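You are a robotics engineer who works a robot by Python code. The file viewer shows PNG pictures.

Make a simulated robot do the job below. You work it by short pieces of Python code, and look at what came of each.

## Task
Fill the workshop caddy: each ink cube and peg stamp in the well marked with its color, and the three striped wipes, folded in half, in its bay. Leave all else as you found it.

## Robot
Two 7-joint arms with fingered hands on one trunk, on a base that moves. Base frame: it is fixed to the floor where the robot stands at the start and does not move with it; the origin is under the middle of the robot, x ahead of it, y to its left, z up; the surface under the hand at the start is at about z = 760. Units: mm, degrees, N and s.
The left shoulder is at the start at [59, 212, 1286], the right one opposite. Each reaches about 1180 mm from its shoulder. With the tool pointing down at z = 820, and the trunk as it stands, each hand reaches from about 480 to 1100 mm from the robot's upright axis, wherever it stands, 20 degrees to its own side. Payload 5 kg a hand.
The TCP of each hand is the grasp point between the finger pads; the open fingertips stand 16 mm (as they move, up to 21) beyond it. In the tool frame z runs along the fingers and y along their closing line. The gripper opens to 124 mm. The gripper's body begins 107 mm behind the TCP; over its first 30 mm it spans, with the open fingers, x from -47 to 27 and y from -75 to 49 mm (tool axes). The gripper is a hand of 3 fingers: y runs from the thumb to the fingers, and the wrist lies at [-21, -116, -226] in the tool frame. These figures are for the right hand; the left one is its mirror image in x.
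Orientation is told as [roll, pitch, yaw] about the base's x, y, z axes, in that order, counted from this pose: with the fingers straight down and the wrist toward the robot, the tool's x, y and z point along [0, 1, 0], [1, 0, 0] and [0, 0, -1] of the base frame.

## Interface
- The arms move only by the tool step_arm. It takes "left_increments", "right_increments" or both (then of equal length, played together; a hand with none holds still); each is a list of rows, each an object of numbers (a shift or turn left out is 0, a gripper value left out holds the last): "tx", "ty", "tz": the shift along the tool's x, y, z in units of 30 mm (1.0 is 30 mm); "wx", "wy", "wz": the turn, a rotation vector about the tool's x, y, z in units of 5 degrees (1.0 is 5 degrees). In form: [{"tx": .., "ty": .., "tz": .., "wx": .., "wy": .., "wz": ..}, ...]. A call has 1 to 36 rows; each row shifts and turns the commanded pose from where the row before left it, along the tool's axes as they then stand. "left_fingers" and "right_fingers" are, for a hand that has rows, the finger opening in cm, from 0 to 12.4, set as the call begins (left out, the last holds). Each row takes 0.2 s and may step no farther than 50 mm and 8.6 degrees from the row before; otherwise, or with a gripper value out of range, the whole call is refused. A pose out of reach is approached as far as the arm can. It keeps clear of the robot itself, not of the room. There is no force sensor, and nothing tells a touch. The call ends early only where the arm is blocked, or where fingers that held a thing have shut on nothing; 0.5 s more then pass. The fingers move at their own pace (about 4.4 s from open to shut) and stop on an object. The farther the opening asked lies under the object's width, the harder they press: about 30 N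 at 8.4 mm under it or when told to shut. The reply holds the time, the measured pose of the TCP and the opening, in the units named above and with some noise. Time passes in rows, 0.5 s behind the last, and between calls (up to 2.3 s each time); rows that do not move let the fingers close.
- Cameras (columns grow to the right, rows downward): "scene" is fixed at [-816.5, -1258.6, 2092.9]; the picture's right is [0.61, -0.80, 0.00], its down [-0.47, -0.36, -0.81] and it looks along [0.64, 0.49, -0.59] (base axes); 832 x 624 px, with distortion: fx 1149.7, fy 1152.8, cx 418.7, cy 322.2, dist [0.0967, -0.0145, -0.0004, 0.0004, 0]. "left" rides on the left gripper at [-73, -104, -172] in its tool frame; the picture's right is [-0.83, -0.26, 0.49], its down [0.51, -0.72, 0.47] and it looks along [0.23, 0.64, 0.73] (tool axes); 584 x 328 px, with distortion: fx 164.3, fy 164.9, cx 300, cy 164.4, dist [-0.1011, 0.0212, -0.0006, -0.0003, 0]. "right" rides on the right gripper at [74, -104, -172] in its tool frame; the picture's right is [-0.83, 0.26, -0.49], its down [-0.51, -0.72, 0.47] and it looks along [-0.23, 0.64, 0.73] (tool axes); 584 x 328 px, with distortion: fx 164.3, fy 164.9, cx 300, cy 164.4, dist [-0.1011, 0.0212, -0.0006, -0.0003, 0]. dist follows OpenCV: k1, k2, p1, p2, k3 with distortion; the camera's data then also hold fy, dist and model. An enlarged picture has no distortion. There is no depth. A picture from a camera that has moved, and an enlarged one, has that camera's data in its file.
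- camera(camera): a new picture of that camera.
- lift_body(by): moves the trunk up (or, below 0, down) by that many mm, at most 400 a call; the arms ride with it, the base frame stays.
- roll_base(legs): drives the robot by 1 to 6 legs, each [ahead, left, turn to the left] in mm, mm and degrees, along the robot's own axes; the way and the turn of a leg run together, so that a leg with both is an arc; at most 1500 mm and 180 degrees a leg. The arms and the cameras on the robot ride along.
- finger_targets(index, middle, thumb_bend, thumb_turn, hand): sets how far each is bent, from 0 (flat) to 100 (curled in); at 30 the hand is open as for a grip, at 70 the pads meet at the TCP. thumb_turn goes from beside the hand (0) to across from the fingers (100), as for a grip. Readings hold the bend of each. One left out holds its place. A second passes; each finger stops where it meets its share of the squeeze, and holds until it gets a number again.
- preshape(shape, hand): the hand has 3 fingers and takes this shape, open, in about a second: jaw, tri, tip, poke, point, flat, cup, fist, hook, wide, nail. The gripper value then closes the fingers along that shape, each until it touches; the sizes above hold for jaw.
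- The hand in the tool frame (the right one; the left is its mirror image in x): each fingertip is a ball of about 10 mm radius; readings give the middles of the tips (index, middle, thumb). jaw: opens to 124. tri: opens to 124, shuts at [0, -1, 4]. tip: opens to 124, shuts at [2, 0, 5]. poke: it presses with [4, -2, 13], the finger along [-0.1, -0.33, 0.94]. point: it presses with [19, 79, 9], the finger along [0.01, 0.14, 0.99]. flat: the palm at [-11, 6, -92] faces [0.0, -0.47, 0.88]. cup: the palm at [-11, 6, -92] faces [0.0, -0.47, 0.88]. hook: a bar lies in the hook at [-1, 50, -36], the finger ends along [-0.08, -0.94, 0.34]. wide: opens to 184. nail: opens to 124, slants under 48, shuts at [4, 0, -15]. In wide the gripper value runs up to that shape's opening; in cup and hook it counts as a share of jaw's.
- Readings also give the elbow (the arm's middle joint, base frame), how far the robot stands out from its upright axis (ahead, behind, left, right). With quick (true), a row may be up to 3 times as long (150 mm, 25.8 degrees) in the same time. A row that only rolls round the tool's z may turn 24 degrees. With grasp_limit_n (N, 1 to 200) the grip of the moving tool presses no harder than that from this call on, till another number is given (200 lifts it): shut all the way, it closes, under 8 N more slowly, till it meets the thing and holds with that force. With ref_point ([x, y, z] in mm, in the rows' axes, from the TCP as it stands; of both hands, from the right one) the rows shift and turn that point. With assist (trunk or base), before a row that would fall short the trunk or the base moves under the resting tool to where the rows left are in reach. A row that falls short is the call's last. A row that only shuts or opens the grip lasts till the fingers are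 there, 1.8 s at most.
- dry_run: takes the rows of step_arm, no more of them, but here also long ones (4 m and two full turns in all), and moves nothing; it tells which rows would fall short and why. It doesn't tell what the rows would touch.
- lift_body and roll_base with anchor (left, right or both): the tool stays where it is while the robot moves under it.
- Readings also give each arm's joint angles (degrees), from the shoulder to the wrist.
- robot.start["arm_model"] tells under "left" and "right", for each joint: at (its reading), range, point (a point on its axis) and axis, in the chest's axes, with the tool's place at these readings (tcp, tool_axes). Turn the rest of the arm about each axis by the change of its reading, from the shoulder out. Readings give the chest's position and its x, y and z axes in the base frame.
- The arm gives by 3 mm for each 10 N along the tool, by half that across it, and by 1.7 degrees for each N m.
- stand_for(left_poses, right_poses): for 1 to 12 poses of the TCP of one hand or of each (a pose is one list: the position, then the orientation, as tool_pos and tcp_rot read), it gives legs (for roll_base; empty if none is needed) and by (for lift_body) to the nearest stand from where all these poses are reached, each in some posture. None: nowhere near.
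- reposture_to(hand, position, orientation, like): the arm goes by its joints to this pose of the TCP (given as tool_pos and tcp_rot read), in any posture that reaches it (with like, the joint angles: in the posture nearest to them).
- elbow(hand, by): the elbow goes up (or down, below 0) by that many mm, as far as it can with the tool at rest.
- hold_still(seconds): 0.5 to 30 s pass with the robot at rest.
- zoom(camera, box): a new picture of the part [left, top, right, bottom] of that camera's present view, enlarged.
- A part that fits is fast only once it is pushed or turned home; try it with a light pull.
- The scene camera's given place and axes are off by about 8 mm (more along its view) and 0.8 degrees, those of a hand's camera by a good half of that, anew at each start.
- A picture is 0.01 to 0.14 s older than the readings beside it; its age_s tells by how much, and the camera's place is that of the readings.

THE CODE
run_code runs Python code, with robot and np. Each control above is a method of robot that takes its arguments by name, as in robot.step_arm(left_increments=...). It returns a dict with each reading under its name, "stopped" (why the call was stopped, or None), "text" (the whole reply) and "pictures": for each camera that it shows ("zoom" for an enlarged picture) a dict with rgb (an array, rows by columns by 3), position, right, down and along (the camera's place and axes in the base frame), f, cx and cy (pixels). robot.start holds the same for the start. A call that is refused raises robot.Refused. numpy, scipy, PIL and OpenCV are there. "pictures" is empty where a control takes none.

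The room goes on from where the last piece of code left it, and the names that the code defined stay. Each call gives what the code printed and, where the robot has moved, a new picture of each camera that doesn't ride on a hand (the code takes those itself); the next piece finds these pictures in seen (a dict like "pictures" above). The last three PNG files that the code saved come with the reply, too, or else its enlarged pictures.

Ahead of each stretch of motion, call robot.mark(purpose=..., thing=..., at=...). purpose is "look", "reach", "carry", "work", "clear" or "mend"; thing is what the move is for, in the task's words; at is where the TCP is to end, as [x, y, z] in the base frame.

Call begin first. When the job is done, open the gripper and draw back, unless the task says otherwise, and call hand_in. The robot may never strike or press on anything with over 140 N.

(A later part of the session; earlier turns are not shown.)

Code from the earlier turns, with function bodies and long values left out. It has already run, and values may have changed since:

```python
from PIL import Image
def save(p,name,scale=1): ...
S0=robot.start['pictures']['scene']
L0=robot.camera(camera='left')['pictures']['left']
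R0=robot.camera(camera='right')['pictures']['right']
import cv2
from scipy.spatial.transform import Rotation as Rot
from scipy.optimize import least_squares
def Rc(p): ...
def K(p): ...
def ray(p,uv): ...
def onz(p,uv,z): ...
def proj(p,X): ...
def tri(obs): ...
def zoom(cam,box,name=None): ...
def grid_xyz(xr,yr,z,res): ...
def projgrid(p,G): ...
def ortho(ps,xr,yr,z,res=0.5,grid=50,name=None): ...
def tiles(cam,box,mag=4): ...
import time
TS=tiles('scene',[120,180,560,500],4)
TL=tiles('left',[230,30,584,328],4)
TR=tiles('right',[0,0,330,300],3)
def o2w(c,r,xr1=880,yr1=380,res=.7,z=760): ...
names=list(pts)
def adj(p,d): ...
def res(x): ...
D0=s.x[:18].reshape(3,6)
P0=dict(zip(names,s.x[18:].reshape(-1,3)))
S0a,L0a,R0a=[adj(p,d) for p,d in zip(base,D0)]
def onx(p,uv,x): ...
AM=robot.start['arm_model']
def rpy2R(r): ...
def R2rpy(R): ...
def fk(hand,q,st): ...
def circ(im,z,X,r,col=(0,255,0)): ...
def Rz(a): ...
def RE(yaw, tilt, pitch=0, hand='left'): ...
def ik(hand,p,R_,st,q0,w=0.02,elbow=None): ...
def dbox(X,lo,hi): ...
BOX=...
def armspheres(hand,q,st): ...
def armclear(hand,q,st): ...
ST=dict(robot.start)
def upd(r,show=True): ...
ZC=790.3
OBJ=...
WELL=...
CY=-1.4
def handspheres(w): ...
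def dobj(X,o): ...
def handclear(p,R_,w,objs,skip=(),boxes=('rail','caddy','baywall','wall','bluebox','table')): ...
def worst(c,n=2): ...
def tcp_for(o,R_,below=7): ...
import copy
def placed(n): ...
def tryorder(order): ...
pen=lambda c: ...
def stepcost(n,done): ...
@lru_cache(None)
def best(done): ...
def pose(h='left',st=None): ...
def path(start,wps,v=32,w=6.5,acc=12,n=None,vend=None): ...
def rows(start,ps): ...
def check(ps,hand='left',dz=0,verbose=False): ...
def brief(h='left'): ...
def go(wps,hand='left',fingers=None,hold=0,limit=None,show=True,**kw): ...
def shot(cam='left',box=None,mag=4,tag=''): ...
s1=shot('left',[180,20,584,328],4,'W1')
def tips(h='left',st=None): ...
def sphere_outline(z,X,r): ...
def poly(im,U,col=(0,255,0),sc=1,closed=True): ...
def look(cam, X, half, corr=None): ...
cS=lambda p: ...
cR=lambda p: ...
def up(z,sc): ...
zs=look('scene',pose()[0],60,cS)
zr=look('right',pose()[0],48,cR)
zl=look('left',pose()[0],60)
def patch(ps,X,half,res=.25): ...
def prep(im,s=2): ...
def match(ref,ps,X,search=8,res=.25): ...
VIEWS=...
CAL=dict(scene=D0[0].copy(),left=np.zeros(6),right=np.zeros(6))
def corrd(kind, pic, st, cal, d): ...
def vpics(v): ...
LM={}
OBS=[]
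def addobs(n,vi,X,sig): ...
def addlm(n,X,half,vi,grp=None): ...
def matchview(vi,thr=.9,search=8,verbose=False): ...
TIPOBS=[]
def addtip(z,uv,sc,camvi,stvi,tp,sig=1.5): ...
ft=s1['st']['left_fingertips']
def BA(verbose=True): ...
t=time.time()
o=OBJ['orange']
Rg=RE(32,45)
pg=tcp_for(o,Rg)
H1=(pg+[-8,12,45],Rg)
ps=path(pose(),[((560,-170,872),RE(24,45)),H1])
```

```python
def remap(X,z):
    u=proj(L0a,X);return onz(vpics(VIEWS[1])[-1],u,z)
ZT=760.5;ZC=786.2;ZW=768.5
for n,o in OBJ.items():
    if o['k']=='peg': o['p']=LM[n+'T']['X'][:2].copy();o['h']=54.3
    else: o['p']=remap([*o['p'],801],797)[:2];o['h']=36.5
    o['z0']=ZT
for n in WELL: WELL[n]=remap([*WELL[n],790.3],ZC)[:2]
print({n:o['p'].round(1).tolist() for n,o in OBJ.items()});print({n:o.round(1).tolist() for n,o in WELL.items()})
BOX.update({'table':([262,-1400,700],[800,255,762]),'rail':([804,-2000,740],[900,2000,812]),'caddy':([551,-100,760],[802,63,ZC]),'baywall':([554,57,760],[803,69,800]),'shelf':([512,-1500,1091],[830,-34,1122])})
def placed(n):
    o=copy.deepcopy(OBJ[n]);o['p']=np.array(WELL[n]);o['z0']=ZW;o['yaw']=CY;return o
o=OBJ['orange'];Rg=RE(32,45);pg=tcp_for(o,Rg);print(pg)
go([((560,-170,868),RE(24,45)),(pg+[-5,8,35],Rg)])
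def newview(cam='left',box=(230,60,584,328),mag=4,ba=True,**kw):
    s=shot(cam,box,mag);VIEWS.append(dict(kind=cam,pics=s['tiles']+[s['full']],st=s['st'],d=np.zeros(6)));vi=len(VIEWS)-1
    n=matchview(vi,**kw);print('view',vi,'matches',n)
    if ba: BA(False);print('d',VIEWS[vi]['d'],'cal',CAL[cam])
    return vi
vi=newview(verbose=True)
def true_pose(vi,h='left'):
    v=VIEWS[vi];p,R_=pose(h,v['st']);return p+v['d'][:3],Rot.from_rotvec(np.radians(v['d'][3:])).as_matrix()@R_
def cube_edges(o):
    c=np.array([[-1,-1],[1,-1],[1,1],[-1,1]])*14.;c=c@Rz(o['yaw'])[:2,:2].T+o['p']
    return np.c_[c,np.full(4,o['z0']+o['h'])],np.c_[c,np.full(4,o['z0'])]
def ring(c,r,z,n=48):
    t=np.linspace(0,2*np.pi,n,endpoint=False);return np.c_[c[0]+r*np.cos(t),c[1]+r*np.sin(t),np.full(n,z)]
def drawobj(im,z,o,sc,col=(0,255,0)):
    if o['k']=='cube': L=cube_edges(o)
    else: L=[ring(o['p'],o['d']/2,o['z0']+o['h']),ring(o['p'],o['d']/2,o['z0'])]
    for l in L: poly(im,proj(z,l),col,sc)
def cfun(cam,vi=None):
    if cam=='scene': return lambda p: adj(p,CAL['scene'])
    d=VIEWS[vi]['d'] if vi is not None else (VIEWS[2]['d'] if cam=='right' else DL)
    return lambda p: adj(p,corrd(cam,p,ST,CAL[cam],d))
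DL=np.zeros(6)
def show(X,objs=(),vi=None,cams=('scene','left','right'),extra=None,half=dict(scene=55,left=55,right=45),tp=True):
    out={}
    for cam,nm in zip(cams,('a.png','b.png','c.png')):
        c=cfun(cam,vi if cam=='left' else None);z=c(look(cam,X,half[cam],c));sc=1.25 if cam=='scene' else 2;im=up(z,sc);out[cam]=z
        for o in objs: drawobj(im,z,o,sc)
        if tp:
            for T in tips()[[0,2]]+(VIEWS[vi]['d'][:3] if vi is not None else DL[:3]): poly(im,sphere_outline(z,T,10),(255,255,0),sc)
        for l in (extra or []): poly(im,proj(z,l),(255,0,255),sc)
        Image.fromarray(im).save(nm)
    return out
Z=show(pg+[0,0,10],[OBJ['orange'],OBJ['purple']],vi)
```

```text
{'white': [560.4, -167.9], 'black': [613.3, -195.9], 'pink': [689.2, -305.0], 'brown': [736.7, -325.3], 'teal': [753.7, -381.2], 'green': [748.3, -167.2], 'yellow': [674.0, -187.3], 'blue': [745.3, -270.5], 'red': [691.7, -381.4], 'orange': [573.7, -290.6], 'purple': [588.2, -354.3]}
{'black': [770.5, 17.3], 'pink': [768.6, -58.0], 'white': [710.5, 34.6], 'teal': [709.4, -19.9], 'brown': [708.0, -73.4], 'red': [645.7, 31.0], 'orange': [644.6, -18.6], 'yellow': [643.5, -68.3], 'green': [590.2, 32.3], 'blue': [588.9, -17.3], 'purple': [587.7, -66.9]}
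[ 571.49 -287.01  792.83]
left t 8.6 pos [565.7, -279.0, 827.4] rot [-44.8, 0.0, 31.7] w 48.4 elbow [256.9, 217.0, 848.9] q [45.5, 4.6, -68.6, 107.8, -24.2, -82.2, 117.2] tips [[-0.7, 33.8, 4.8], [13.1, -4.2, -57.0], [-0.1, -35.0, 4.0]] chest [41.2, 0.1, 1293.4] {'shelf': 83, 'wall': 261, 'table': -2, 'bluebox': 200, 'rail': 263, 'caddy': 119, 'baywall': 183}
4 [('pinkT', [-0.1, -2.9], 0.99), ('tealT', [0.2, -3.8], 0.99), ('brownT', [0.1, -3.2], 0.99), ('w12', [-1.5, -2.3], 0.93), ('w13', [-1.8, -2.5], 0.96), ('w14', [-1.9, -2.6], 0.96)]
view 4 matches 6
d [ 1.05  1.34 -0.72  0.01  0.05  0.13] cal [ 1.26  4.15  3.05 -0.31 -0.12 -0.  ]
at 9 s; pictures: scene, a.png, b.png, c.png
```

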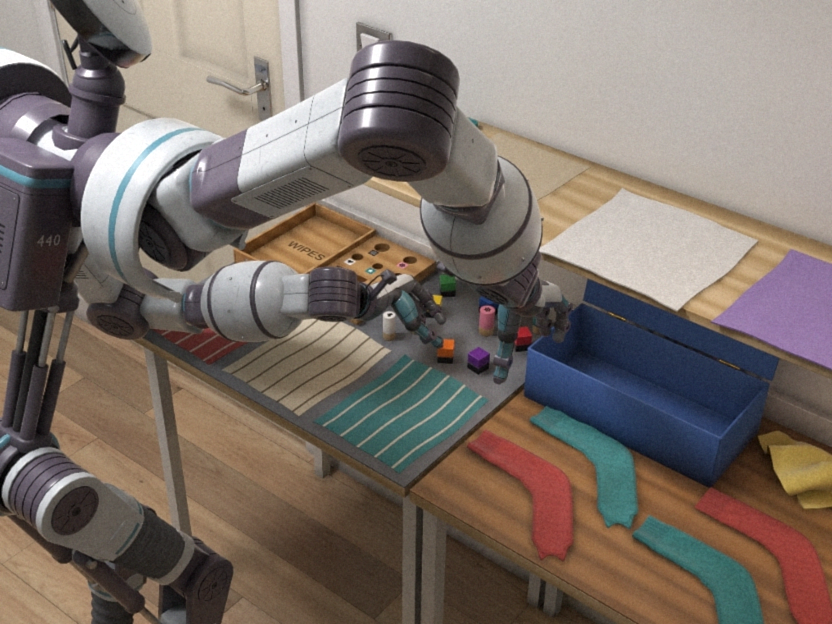

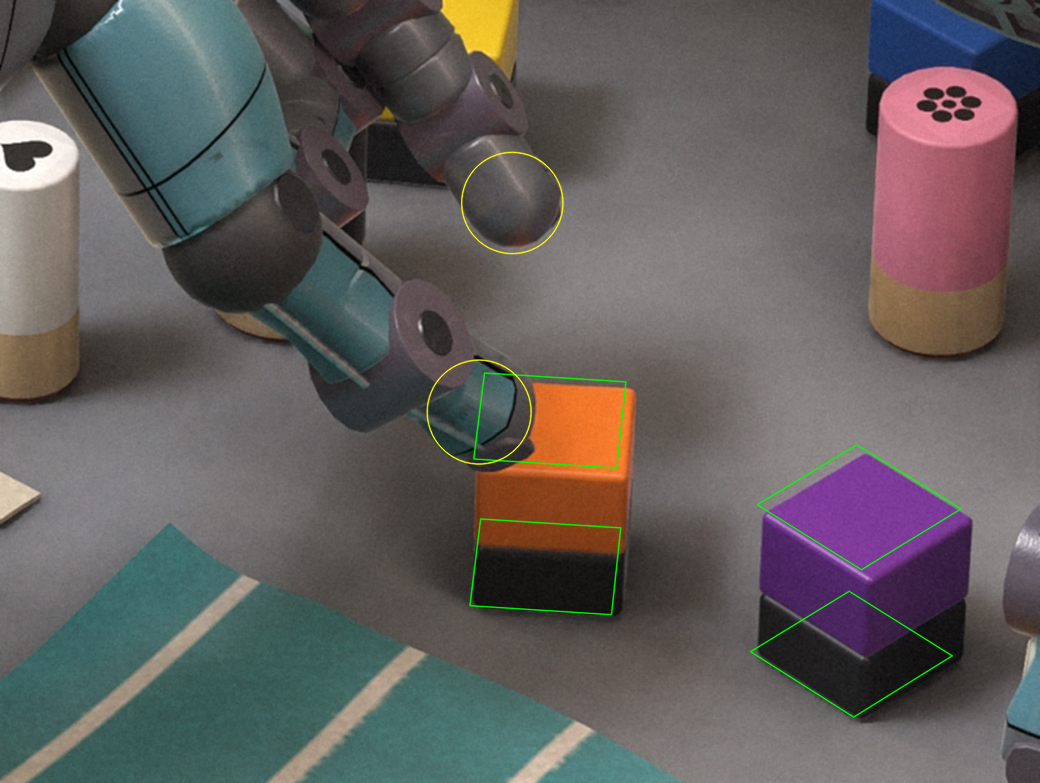

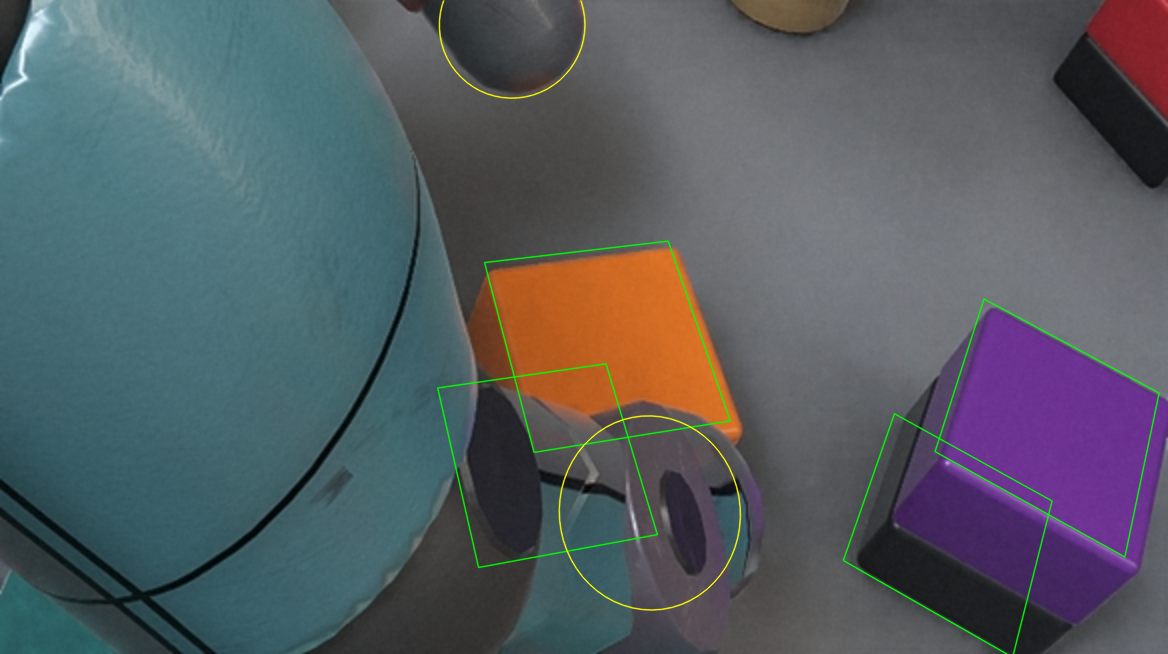

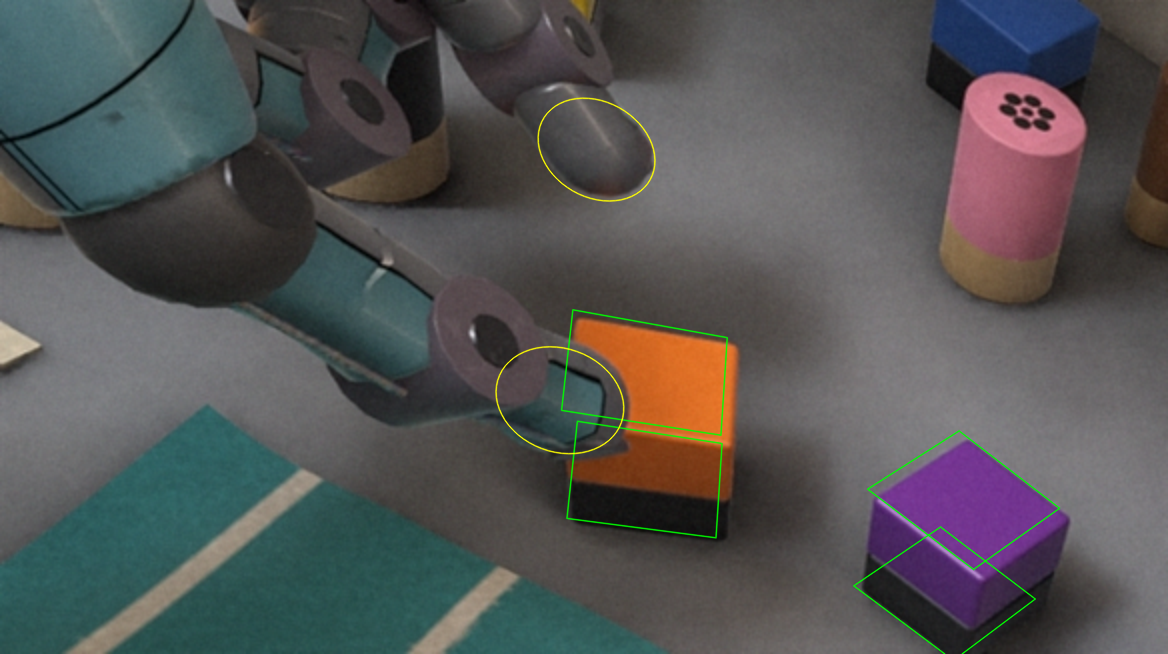

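```python
def jac(hand,q,st):
    p,R_,P,A=fk(hand,q,st);return p,R_,np.r_[np.cross(A,p-P).T/1000,A.T],P
def simik(hand,q,ps,st,Wt=None,sub=3):
    q=np.radians(np.array(q,float));out=[];Wi=np.eye(7) if Wt is None else np.diag(1/np.array(Wt))
    for p,R_ in ps:
        for k in range(sub):
            pp,RR,J,P=jac(hand,np.degrees(q),st);e=np.r_[(p-pp)/1000,Rot.from_matrix(R_@RR.T).as_rotvec()]
            q=q+Wi@J.T@np.linalg.solve(J@Wi@J.T+1e-7*np.eye(6),e)
        out.append(np.degrees(q))
    return out
sts=[robot.start,s1['st'],dict(ST)]
for a,b in zip(sts[:-1],sts[1:]):
    q=simik('left',a['left_joint angles'],path(pose('left',a),[pose('left',b)],v=10,w=2),a)[-1];print(q.round(1),fk('left',q,a)[2][3],'real',b['left_joint angles'],b['left_elbow'])
# edge fitter
def model_edges(o,cam_local):
    # returns list of (point, tangent) in the object's frame (origin: middle of the top face)
    E=[]
    if o['k']=='cube':
        a=o['d']/2;h=o['h'];hc=o.get('hc',21);b=o.get('db',o['d'])/2
        nr=[np.array(v,float) for v in((1,0,0),(0,1,0),(-1,0,0),(0,-1,0))];vis=[(cam_local-n*a)@n>0 for n in nr];T=np.linspace(-.75,.75,9)
        for i,n in enumerate(nr):
            t=nr[(i+1)%4]
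            E+=[(n*a+t*a*s+(-.3*n-[0,0,.3]),t) for s in T]
            if vis[i]: E+=[(n*b+t*b*s-[0,0,h]+(-.2*n+[0,0,.2]),t) for s in T]+[(n*a+t*a*s-[0,0,hc],t) for s in T[::2]]
            if vis[i]!=vis[(i+1)%4]:
                E+=[((n+t)*(a-.3)-[0,0,hc*(.5+.5*s)],np.array([0,0,1.])) for s in T]+[((n+t)*(b-.3)-[0,0,hc+(h-hc)*(.5+.5*s)],np.array([0,0,1.])) for s in T[::2]]
    else:
        r=o['d']/2;h=o['h'];az=np.arctan2(cam_local[1],cam_local[0]);e=np.arccos(r/np.hypot(*cam_local[:2]))
        C=lambda t:np.array([np.cos(t),np.sin(t),0]);Tn=lambda t:np.array([-np.sin(t),np.cos(t),0])
        E+=[(C(az+t)*(r-.3)-[0,0,.3],Tn(az+t)) for t in np.linspace(0,2*np.pi,24,endpoint=False)]
        E+=[(C(az+t)*(r-.3)-[0,0,h-.3],Tn(az+t)) for t in np.linspace(-1.2,1.2,11)]
        if 'hc' in o: E+=[(C(az+t)*r-[0,0,o['hc']],Tn(az+t)) for t in np.linspace(-1.2,1.2,9)]
        for s in(-1,1): E+=[(C(az+s*e)*r-[0,0,z_],np.array([0,0,1.])) for z_ in np.linspace(3,h-3,16)]
    return np.array([e[0] for e in E]),np.array([e[1] for e in E])
from scipy.ndimage import map_coordinates,gaussian_filter1d
def occluders(st=None,d=None):
    st=st or ST;p,R_=pose('left',st);S=handspheres(st['left_width']);S=np.r_[S,[[0,-45,-120,30],[0,-42,-85,24]]];return np.c_[p+S[:,:3]@R_.T+(0 if d is None else d[:3]),S[:,3]]
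def fitobj(o,pics,c0,R0,free='xyzw',occ=None,zmin=None,rng=(3,2,1.2,1.0),prior=3,sizes=()):
    o=dict(o);c=np.array(c0,float);R_=np.array(R0);idx=['xyzuvw'.index(a) for a in free];tot=np.zeros(6)
    ims=[cv2.GaussianBlur(np.sqrt(p['rgb'].astype(np.float32)),(0,0),.8) for p in pics]
    for rg in rng:
        A=[];b=[];marks=[]
        for p,im in zip(pics,ims):
            cl=R_.T@(p['position']-c);Pl,Tl=model_edges(o,cl);X=c+Pl@R_.T;Tn=Tl@R_.T
            V=X-p['position'];D=np.linalg.norm(V,axis=1);V/=D[:,None];Nn=np.cross(V,Tn);Nn/=np.linalg.norm(Nn,axis=1,keepdims=True)
            ok=np.ones(len(X),bool)
            if occ is not None:
                W=occ[:,:3]-p['position'];al=V@W.T;pe=np.sqrt(np.maximum((W**2).sum(1)[None]-al**2,0));ok&=~((pe<occ[:,3]+.5)&(al<D[:,None])).any(1)
            if zmin is not None: ok&=X[:,2]>zmin
            s=np.arange(-rg-.6,rg+.61,.1);dP=[]
            for k in sizes:
                o2=dict(o);o2[k]=o.get(k,o['d'])+.1;o2.setdefault('db',o.get('db',o['d']));dP.append((model_edges(o2,cl)[0]-Pl)@R_.T/.1)
            mk=[]
            for i in np.where(ok)[0]:
                pr=0
                U=proj(p,(X[i]+s[:,None,None]*Nn[i]+np.array([-.6,0,.6])[None,:,None]*Tn[i]).reshape(-1,3))
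                if U.min()<1 or U[:,0].max()>im.shape[1]-2 or U[:,1].max()>im.shape[0]-2: continue
                pr=np.stack([map_coordinates(im[...,ch],[U[:,1],U[:,0]],order=1).reshape(len(s),3).mean(1) for ch in range(3)],1)
                g=np.linalg.norm(gaussian_filter1d(pr,2,axis=0,order=1),axis=1)*10;gg=(g*np.exp(-s**2/(2*(rg*1.2)**2)))[6:-6];j=gg.argmax()+6
                if g[j]<.9 or j in(6,len(s)-7): continue
                w=min(g[j]/3,1);A.append(np.r_[np.r_[Nn[i],np.cross(X[i]-c,Nn[i])*np.pi/180][idx],[d_[i]@Nn[i] for d_ in dP]]*w);b.append(s[j]*w);mk.append(X[i]+s[j]*Nn[i])
            marks.append(np.array(mk))
        A=np.array(A);b=np.array(b);x=np.zeros(A.shape[1]);pw=np.r_[np.array([1/prior]*3+[1/6.]*3)[idx],[.3]*len(sizes)]
        for it in range(12):
            w=1/(1+((A@x-b)/(max(.3,rg*.6**it)))**2)/.4**2;H=(A.T*w)@A+np.diag(pw**2);x=np.linalg.solve(H,(A.T*w)@b-pw**2*np.r_[tot[idx],np.zeros(len(sizes))])
        dx=np.zeros(6);dx[idx]=x[:len(idx)];tot+=dx;c=c+dx[:3];R_=Rot.from_rotvec(np.radians(dx[3:])).as_matrix()@R_
        if sizes and o['k']=='cube': o.setdefault('db',o['d'])
        for k,v in zip(sizes,x[len(idx):]): o[k]=o[k]+v
    e=A@x-b
    return dict(c=c,R=R_,o=o,n=[len(m) for m in marks],inl=round(float((abs(e)<.4).mean()),2),sd=np.sqrt(np.diag(np.linalg.inv(H))).round(2),marks=marks,eul=Rot.from_matrix(R_).as_euler('xyz',degrees=True))
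def drawfit(f,pics,name='a.png',half=45,extra=()):
    outs=[]
    for p,mk in zip(pics,f['marks']):
        cc=f['c']-f['R'][:,2]*f['o']['h']/2;V=cc-p['position'];D=np.linalg.norm(V);V/=D;rt=np.cross(V,[0,0,1.]);rt/=np.linalg.norm(rt);dn=np.cross(V,rt);n=480
        vp=dict(position=p['position'],right=rt,down=dn,along=V,f=n/2/half*D,cx=n/2,cy=n/2);u,v=np.meshgrid(np.arange(n),np.arange(n))
        G=p['position']+D*(V+((u-n/2)/vp['f'])[...,None]*rt+((v-n/2)/vp['f'])[...,None]*dn);a,b=projgrid(p,G);im=cv2.remap(p['rgb'],a,b,cv2.INTER_CUBIC)
        Pl,_=model_edges(f['o'],f['R'].T@(p['position']-f['c']))
        for U in proj(vp,f['c']+Pl@f['R'].T): cv2.circle(im,tuple(np.round(U*16).astype(int)),16,(0,255,0),-1,cv2.LINE_AA,4)
        for l in extra: poly(im,proj(vp,l),(255,0,255))
        outs.append(im)
    Image.fromarray(np.concatenate(outs,1)).save(name)
def top(o): return np.array([*o['p'],o['z0']+o['h']])
def rep(f): print('c',f['c'],'eul',f['eul'],'n',f['n'],'inl',f['inl'],'sd',f['sd'])
pics=list(Z.values())
for n,nm in(('orange','a.png'),('purple','b.png')):
    o=OBJ[n];o.update(d=29,db=28,hc=21);f=fitobj(o,pics,top(o),Rz(o['yaw']),'xyzw',occluders(),sizes=('d','db','h','hc'));rep(f);print(f['o']);drawfit(f,pics,nm)
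```

```text
[ 47.3  42.1 -58.  132.1   5.  -62.3 106.6] [232.43 510.12 952.23] real [47.2, 42.1, -57.8, 132.1, 5.2, -62.3, 106.4] [231.9, 510.1, 951.0]
[ 45.1   4.4 -68.2 107.8 -24.5 -82.  116.8] [253.79 215.19 846.91] real [45.5, 4.6, -68.6, 107.8, -24.2, -82.2, 117.2] [256.9, 217.0, 848.9]
c [ 573.32 -292.36  795.95] eul [ 0.    0.   33.17] n [79, 25, 61] inl 0.97 sd [0.16 0.1  0.2  0.24 0.1  0.17 0.19 0.22]
{'k': 'cube', 'p': array([ 573.74, -290.61]), 'yaw': 32, 'z0': 760.5, 'd': np.float64(30.180415808813255), 'h': np.float64(34.73701580400346), 'db': np.float64(29.254347027792086), 'hc': np.float64(18.64231285210107)}
c [ 588.22 -356.54  795.66] eul [ 0.    0.   -8.87] n [91, 81, 81] inl 0.98 sd [0.08 0.05 0.11 0.28 0.07 0.13 0.17 0.2 ]
{'k': 'cube', 'p': array([ 588.22, -354.31]), 'yaw': -9, 'z0': 760.5, 'd': np.float64(29.52143858840055), 'h': np.float64(34.83732811394249), 'db': np.float64(29.11495843050348), 'hc': np.float64(19.600127263964726)}
at 9 s; pictures: a.png, b.png
```

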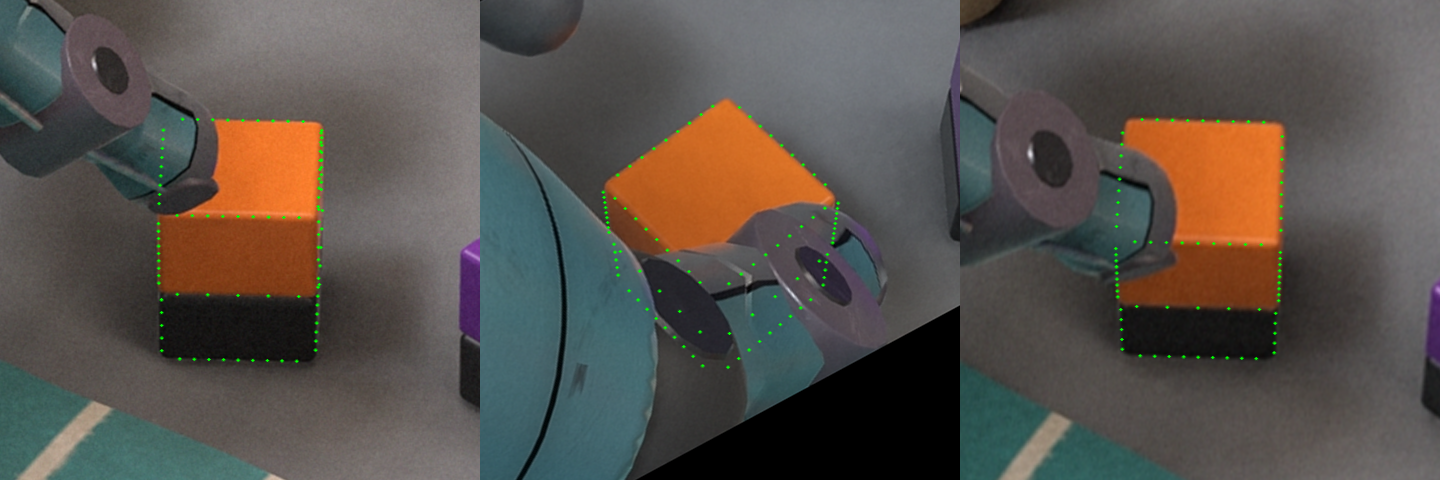

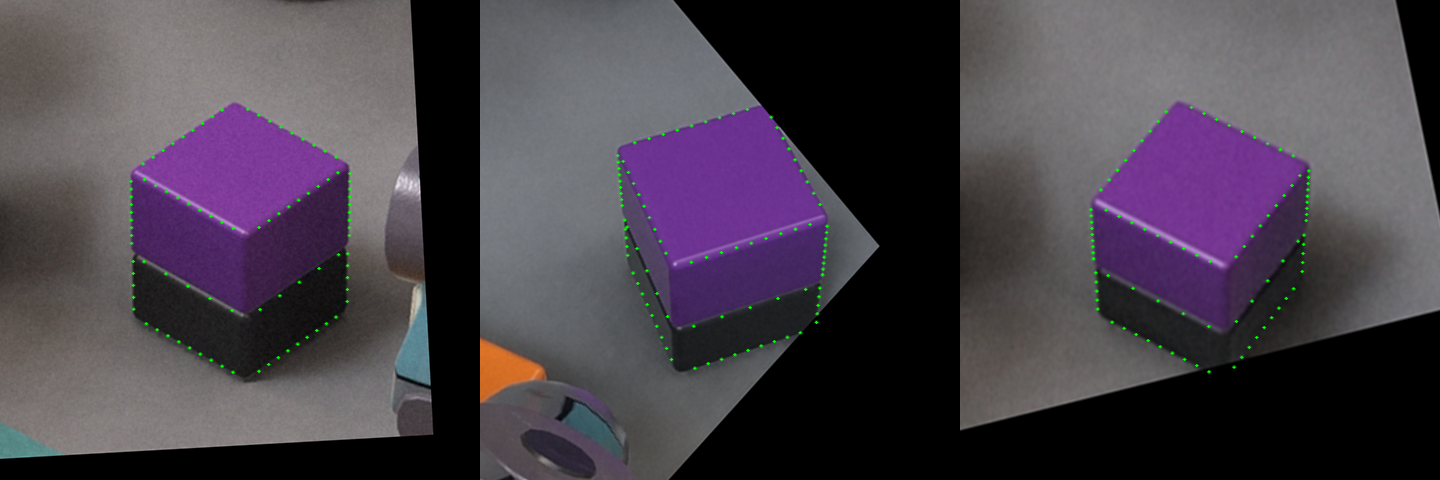

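```python
for n,o in OBJ.items():
    if o['k']=='cube': o.update(d=29.8,db=29.2,hc=19.3,h=35,z0=760.7)
OBJ['orange'].update(p=np.array([573.3,-292.3]),yaw=33.2);OBJ['purple'].update(p=np.array([588.2,-356.5]),yaw=-8.9)
def check(ps,hand='left',q=None,verbose=False,st=None):
    st=st or ST;m={};Q=simik(hand,st[hand+'_joint angles'] if q is None else q,ps,st);lim=np.array(AM[hand]['range'])
    for (p,R_),q in zip(ps,Q):
        c=armclear(hand,q,st)
        if verbose: print(p.round(),q.round(),fk(hand,q,st)[2][3].round(),c)
        for k,v in c.items(): m[k]=min(m.get(k,1e9),v)
    Q=np.array(Q);m={k:v for k,v in m.items() if v<90};m['jl']=round(float(np.minimum(Q-lim[:,0],lim[:,1]-Q).min()))
    return m,Q[-1].round(1),fk(hand,Q[-1],st)[2][3].round()
for ez in(950,1000,1040):
    q,e=ik('left',*pose(),ST,np.array(ST['left_joint angles']),elbow=ez);cur=pose();print('ez',ez)
    for n,ya,yb in [('orange',33,CY),('pink',55,60),('black',50,60),('yellow',29,CY),('purple',-9,CY),('blue',-8,CY),('brown',20,50),('red',48,CY),('teal',50,50),('green',42,CY),('white',10,10)]:
        res_=[]
        for o,y in((OBJ[n],ya),(placed(n),yb)):
            R_=RE(y,45);p=tcp_for(o,R_);ps=path(cur,[(cur[0]+[0,0,40],cur[1]),(p+[0,0,40],R_),(p,R_)]);m,q,el=check(ps,q=q);cur=(p,R_);res_.append((m.get('shelf'),m.get('table'),m['jl'],el[2]))
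        print('  ',n,res_)
```

```text
ez 950
   orange [(56, 56, 22, np.float64(939.0)), (46, 63, 26, np.float64(1101.0))]
   pink [(25, 70, 17, np.float64(965.0)), (11, 81, 15, np.float64(982.0))]
   black [(14, 75, 12, np.float64(943.0)), (26, 81, 12, np.float64(996.0))]
   yellow [(27, 56, 24, np.float64(980.0)), (41, 62, 31, np.float64(1077.0))]
   purple [(15, 56, 31, np.float64(1018.0)), (16, 62, 24, np.float64(1066.0))]
   blue [(14, 56, 25, np.float64(1088.0)), (15, 62, 24, np.float64(1085.0))]
   brown [(7, 71, 24, np.float64(1011.0)), (5, 82, 25, np.float64(987.0))]
   red [(16, 56, 12, np.float64(978.0)), (29, 63, 12, np.float64(1119.0))]
   teal [(11, 71, 10, np.float64(1007.0)), (9, 82, 10, np.float64(1003.0))]
   green [(22, 56, 24, np.float64(989.0)), (29, 63, 23, np.float64(1111.0))]
   white [(54, 70, 20, np.float64(1005.0)), (29, 82, 22, np.float64(1106.0))]
ez 1000
   orange [(50, 56, 20, np.float64(986.0)), (46, 63, 20, np.float64(1136.0))]
   pink [(10, 70, 13, np.float64(1008.0)), (-1, 81, 13, np.float64(1033.0))]
   black [(4, 75, 11, np.float64(994.0)), (15, 81, 11, np.float64(1049.0))]
   yellow [(21, 56, 15, np.float64(1031.0)), (30, 62, 24, np.float64(1117.0))]
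   purple [(-1, 56, 31, np.float64(1068.0)), (-1, 62, 24, np.float64(1107.0))]
   blue [(5, 56, 25, np.float64(1127.0)), (6, 62, 24, np.float64(1121.0))]
   brown [(-11, 71, 24, np.float64(1060.0)), (-12, 82, 15, np.float64(1043.0))]
   red [(1, 56, 12, np.float64(1018.0)), (12, 63, 12, np.float64(1152.0))]
   teal [(-5, 71, 10, np.float64(1046.0)), (-7, 82, 10, np.float64(1064.0))]
   green [(11, 56, 14, np.float64(1045.0)), (18, 63, 18, np.float64(1148.0))]
   white [(54, 70, 20, np.float64(1063.0)), (29, 82, 22, np.float64(1151.0))]
ez 1040
   orange [(32, 56, 13, np.float64(1023.0)), (39, 63, 14, np.float64(1162.0))]
   pink [(-6, 70, 7, np.float64(1043.0)), (-13, 81, 7, np.float64(1074.0))]
   black [(-5, 75, 6, np.float64(1034.0)), (5, 81, 6, np.float64(1089.0))]
   yellow [(12, 56, 8, np.float64(1071.0)), (21, 62, 17, np.float64(1147.0))]
   purple [(-14, 56, 31, np.float64(1105.0)), (-14, 62, 24, np.float64(1139.0))]
   blue [(-1, 56, 25, np.float64(1152.0)), (0, 62, 24, np.float64(1149.0))]
   brown [(-27, 71, 23, np.float64(1098.0)), (-29, 82, 8, np.float64(1087.0))]
   red [(-13, 56, 8, np.float64(1050.0)), (-4, 63, 10, np.float64(1177.0))]
   teal [(-29, 71, 9, np.float64(1078.0)), (-30, 82, 6, np.float64(1111.0))]
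   green [(2, 56, 6, np.float64(1090.0)), (8, 63, 10, np.float64(1177.0))]
   white [(54, 70, 20, np.float64(1111.0)), (29, 82, 20, np.float64(1186.0))]
at 9 s; pictures: none, as the robot has not moved
```

```python
upd(robot.elbow(hand='left',by=75));brief()
TP=np.array([-.5,-.6,4.7])
def tcp_for(o,R_,below=7): return top(o)-[0,0,below]-R_@TP
o=OBJ['orange'];Rg=RE(o['yaw'],45);DL=VIEWS[vi]['d'].copy();pg=tcp_for(o,Rg)-DL[:3];print(pg)
go([(pg+[0,0,18],Rg),(pg,Rg)],v=20,acc=8)
r=upd(robot.step_arm(left_increments=[{'tx':0}],left_fingers=0,grasp_limit_n=12));brief()
Z=show(top(o)-[0,0,12],[o])
```

```text
left t 9.9 pos [566.2, -278.5, 827.4] rot [-45.1, 0.1, 31.9] w 48.4 elbow [361.9, 248.0, 915.0] q [61.7, 8.6, -84.0, 107.9, -14.1, -88.1, 134.6] tips [[-0.7, 33.8, 4.8], [13.1, -4.2, -57.0], [-0.1, -35.0, 4.0]] chest [41.6, -0.0, 1293.0] {'shelf': 83, 'wall': 261, 'table': 65, 'bluebox': 200, 'rail': 263, 'caddy': 118, 'baywall': 148}
[ 570.73 -290.23  792.39]
left t 11.1 pos [570.3, -291.0, 793.1] rot [-45.1, 0.1, 32.9] w 48.4 elbow [353.0, 233.9, 907.0] q [60.3, 7.0, -85.0, 102.8, -16.1, -85.5, 136.8] tips [[-0.7, 33.8, 4.8], [13.1, -4.2, -57.0], [-0.1, -35.0, 4.0]] chest [41.2, -0.0, 1293.1] {'shelf': 109, 'wall': 257, 'table': 57, 'bluebox': 183, 'rail': 251, 'caddy': 106, 'baywall': 142}
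left t 13.0 pos [570.2, -290.9, 792.7] rot [-45.1, 0.2, 32.9] w 26.8 elbow [353.1, 234.9, 907.1] q [60.2, 7.0, -85.0, 102.7, -16.1, -85.5, 136.8] tips [[-2.1, 21.3, 5.1], [12.8, -4.4, -65.3], [0.7, -21.8, 3.2]] chest [41.1, -0.0, 1293.2] {'shelf': 110, 'wall': 258, 'table': 56, 'bluebox': 182, 'rail': 251, 'caddy': 105, 'baywall': 143}
at 13 s; pictures: scene, a.png, b.png, c.png
```

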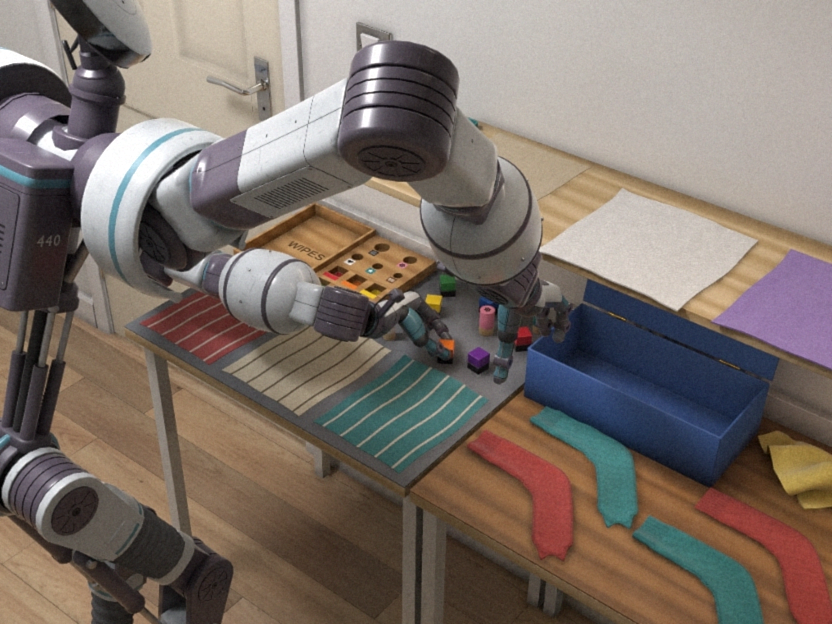

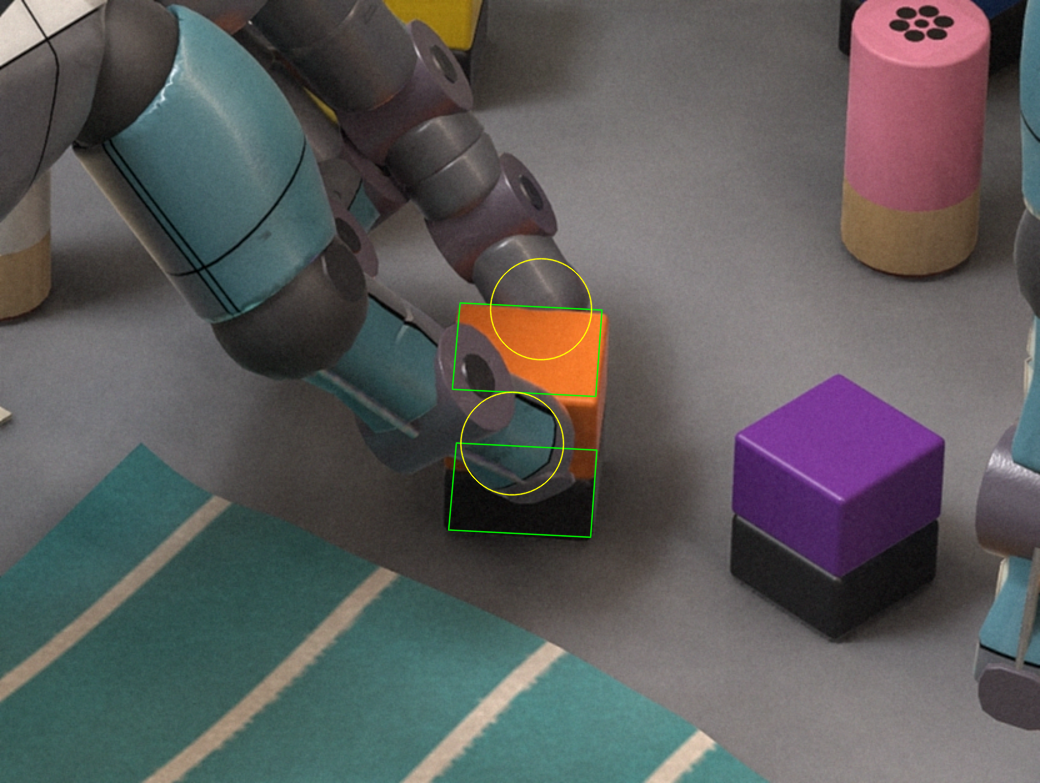

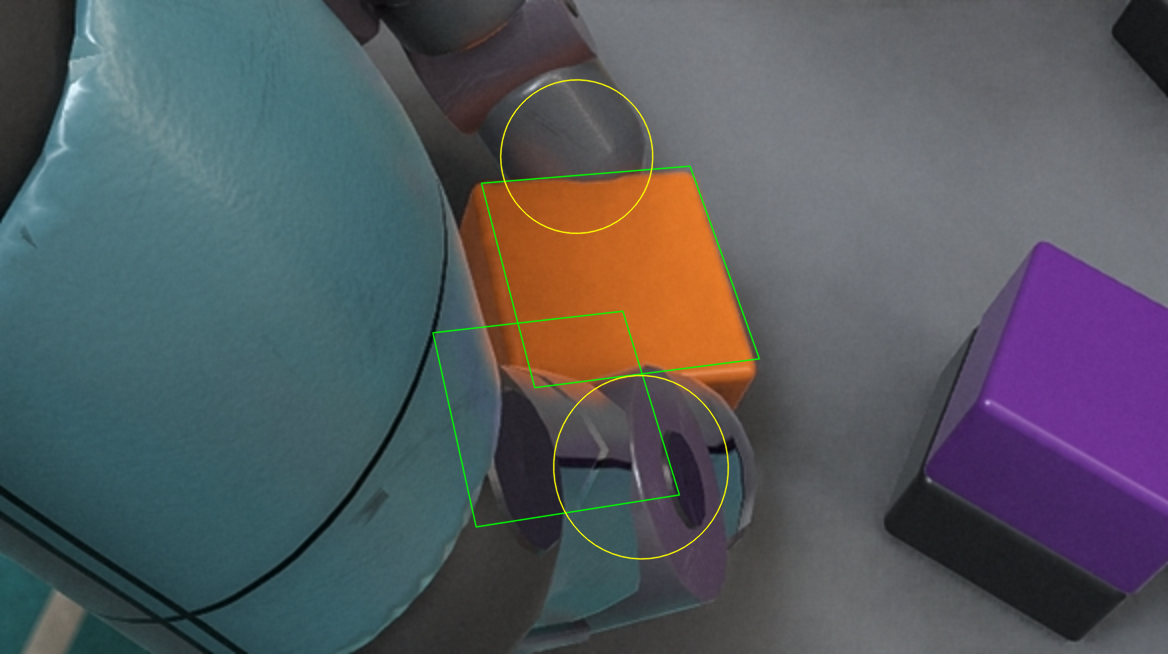

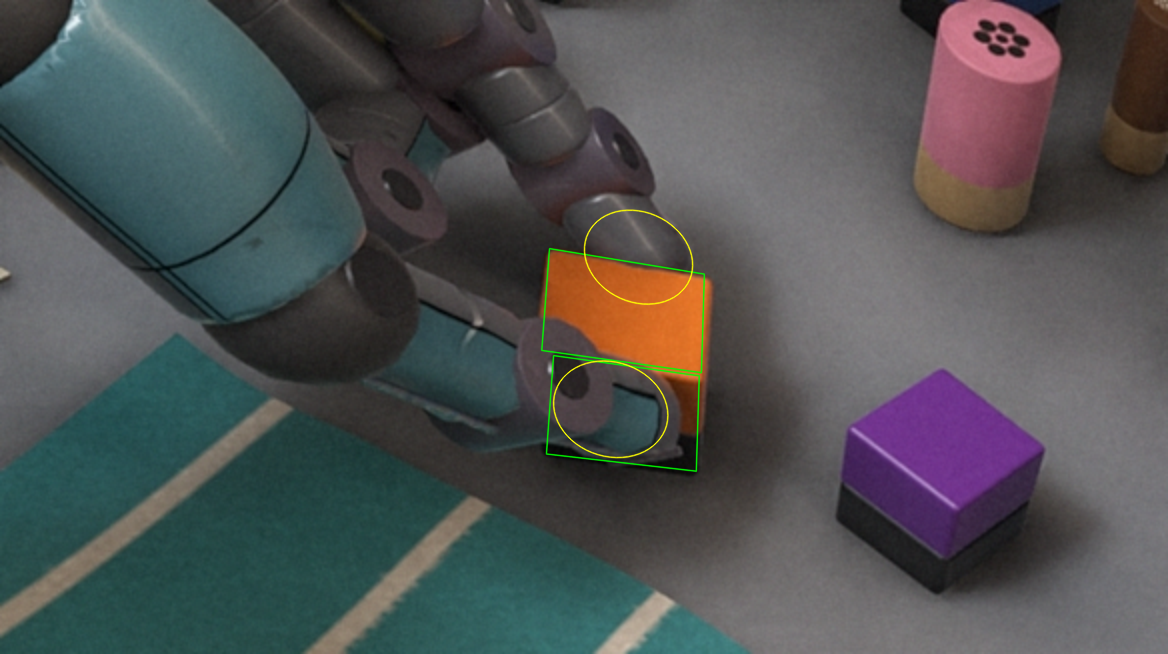

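```python
def cube_edges(o):
    c=np.array([[-1,-1],[1,-1],[1,1],[-1,1]])*o['d']/2;c=c@Rz(o['yaw'])[:2,:2].T+o['p']
    return np.c_[c,np.full(4,o['z0']+o['h'])],np.c_[c,np.full(4,o['z0'])]
def sethold(c,Ro):
    global HOLD
    p,R_=pose();HOLD=(R_.T@(c-p),R_.T@Ro)
def objpose(ph=None):
    p,R_=ph or pose();return p+R_@HOLD[0],R_@HOLD[1]
def handfor(c,Ro):
    R_=Ro@HOLD[1].T;return np.array(c)-R_@HOLD[0],R_
def wellout(n,z=None):
    z=z or ZC
    if OBJ[n]['k']=='peg': return ring(WELL[n],WD[n]/2,z)
    c=np.array([[-1,-1],[1,-1],[1,1],[-1,1]])*15.9;return np.c_[c@Rz(CY)[:2,:2].T+WELL[n],np.full(4,z)]
WD=dict(black=33.4,pink=29.4,white=25.4,teal=22.4,brown=19.5)
f=fitobj(o,[Z['scene'],Z['right']],top(o),Rz(o['yaw']),'xyw',occluders());rep(f)
sethold(f['c'],f['R'])
n='orange';tgt=np.array([*WELL[n],ZC+35+7]);ph=handfor(tgt,Rz(CY));p0,R0_=pose()
wps=[(p0+[0,2,35],R0_),((585,-235,858),RE(27,45)),((625,-90,858),RE(6,45)),(ph[0]+[0,-3,18],ph[1]),ph]
ps=path(pose(),wps,vend=6);print(len(ps),check(ps),ph[0])
def carryclear(ps,n,objs):
    o=OBJ[n];m={}
    for ph in ps:
        c,Ro=objpose(ph);r=o['d']/2*(1.35 if o['k']=='cube' else 1);X=np.concatenate([ring(c,r,c[2]-o['h']+z_,16) for z_ in(0,15)])
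        cc={k:float(dobj(X,v).min()) for k,v in objs.items() if k!=n};cc['o-cad']=float(dbox(X,*BOX['caddy']).min())
        for k,v in list(cc.items())+[('h-'+k,v) for k,v in handclear(*ph,o['d']-5,objs,[n]).items()]: m[k]=min(m.get(k,1e9),v)
    return worst(m,5)
print(carryclear(ps,n,OBJ))
robot.mark(purpose='carry',thing='orange ink cube',at=(ph[0]-[0,0,22]).round().tolist())
go(wps,vend=6)
def measure(n,free='xyzuvw',use=('scene','left','right'),view=True,zmin=None,half=45,rng=(4,3,2,1.2,1.0),**kw):
    global DL,Z
    vi=newview(box=(250,90,480,300)) if view else None
    if view: DL=VIEWS[vi]['d'].copy()
    c,Ro=objpose();o=OBJ[n];Z={}
    for cam in('scene','left','right'):
        cf=cfun(cam,vi if cam=='left' else None);Z[cam]=cf(look(cam,c-[0,0,o['h']/2],dict(scene=55,left=50,right=48)[cam],cf))
    pics=[Z[k] for k in use];f=fitobj(o,pics,c,Ro,free,occluders(d=DL),zmin=zmin,rng=rng,**kw);rep(f)
    b=f['c']-f['R'][:,2]*o['h'];print('moved',f['c']-c,'bottom',b,'to well',WELL[n]-b[:2],'gap',round(b[2]-ZC,1))
    drawfit(f,pics,'a.png',half,[wellout(n)]);return f
f=measure(n)
```

```text
c [ 572.59 -292.94  795.7 ] eul [ 0.    0.   30.71] n [64, 58] inl 0.87 sd [0.09 0.08 0.3 ]
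15 ({'shelf': 27, 'table': 58, 'caddy': 66, 'baywall': 51, 'jl': 25}, array([ 74.7,  48. , -85. , 113.4,  16.8, -32.7, 109.5]), array([ 334.,  543., 1074.])) [643.67 -15.58 825.2 ]
[('o-cad', 7), ('black', 11), ('h-black', 19), ('white', 19), ('h-table', 25)]
left t 16.4 pos [642.0, -15.2, 827.1] rot [-44.9, 0.1, 1.0] w 25.6 elbow [332.2, 544.1, 1072.1] q [74.2, 48.1, -84.4, 113.9, 16.6, -33.4, 109.3] tips [[-2.1, 21.3, 5.1], [13.6, -2.7, -71.5], [-1.0, -21.8, 3.6]] chest [41.2, -0.1, 1293.2] {'shelf': 93, 'wall': 141, 'table': 91, 'bluebox': 481, 'rail': 151, 'caddy': 67, 'baywall': 53}
view 5 matches 24
d [ 0.32 -1.59  0.6  -0.06 -0.1  -0.03] cal [ 1.52  4.32  3.3  -0.35 -0.13  0.02]
c [642.37 -19.99 830.59] eul [ 0.31 -0.25  0.64] n [70, 40, 70] inl 0.96 sd [0.11 0.09 0.08 0.25 0.31 0.43]
moved [-0.57 -1.79  0.5 ] bottom [642.52 -19.8  795.59] to well [2.09 1.23] gap 9.4
at 16 s; pictures: scene, a.png
```

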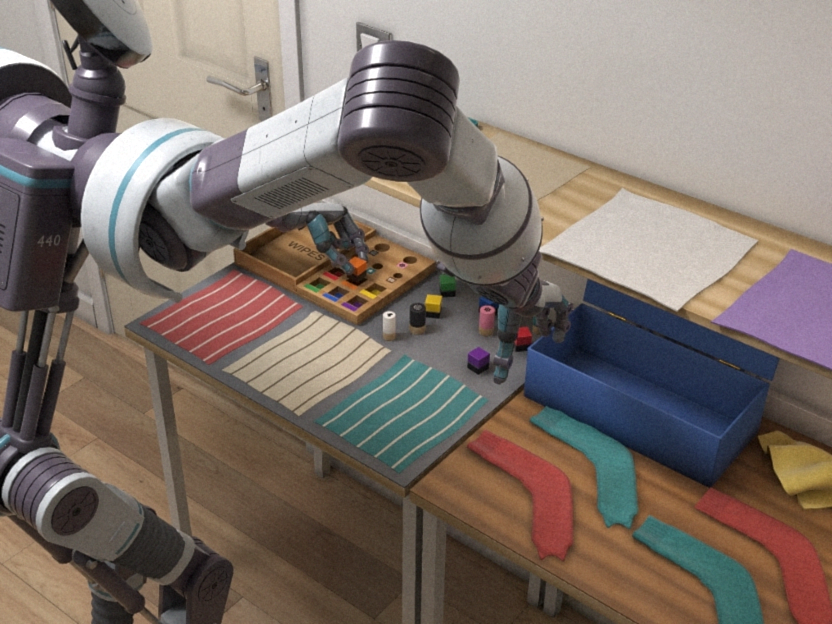

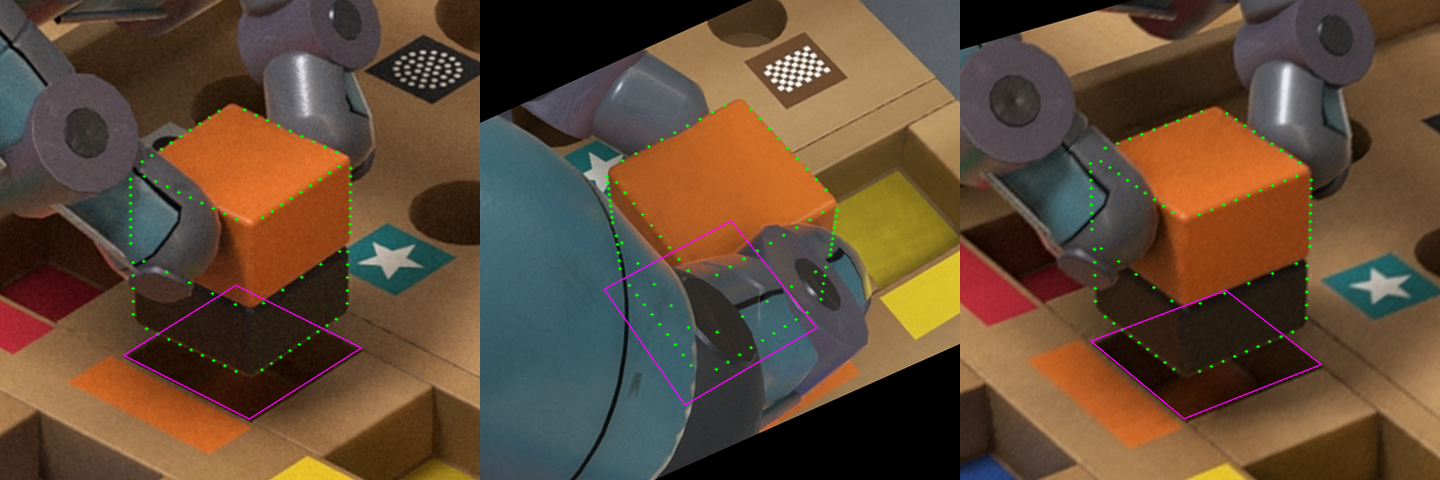

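```python
WELL0={'black':[769.5,16.2],'pink':[767.4,-58.8],'white':[709.8,33.5],'teal':[708.5,-20.8],'brown':[707,-74.1],'red':[645.2,30.0],'orange':[644,-19.5],'yellow':[642.8,-69],'green':[589.8,31.3],'blue':[588.5,-18.2],'purple':[587.2,-67.6]}
def updwells():
    global ZC
    ZC=float(np.mean([l['X'][2] for l in LM.values() if l['grp']=='cad']))
    for k in WELL: WELL[k]=remap([*WELL0[k],790.3],ZC)[:2]
updwells();print(ZC,{n:o.round(1).tolist() for n,o in WELL.items()})
for vi_,nm in((1,'a.png'),(0,'b.png')):
    im=ortho(vpics(VIEWS[vi_]),(565,795),(-95,60),ZC,.2,0)
    for k in WELL:
        w=wellout(k);poly(im,np.c_[(60-w[:,1])/.2,(795-w[:,0])/.2],(0,255,0))
    Image.fromarray(im).save(nm)
```

```text
785.6750300337496 {'black': [771.0, 17.4], 'pink': [769.1, -58.0], 'white': [711.0, 34.8], 'teal': [709.8, -19.7], 'brown': [708.4, -73.3], 'red': [646.1, 31.3], 'orange': [644.9, -18.4], 'yellow': [643.8, -68.2], 'green': [590.4, 32.6], 'blue': [589.1, -17.1], 'purple': [587.9, -66.7]}
at 16 s; pictures: a.png, b.png
```

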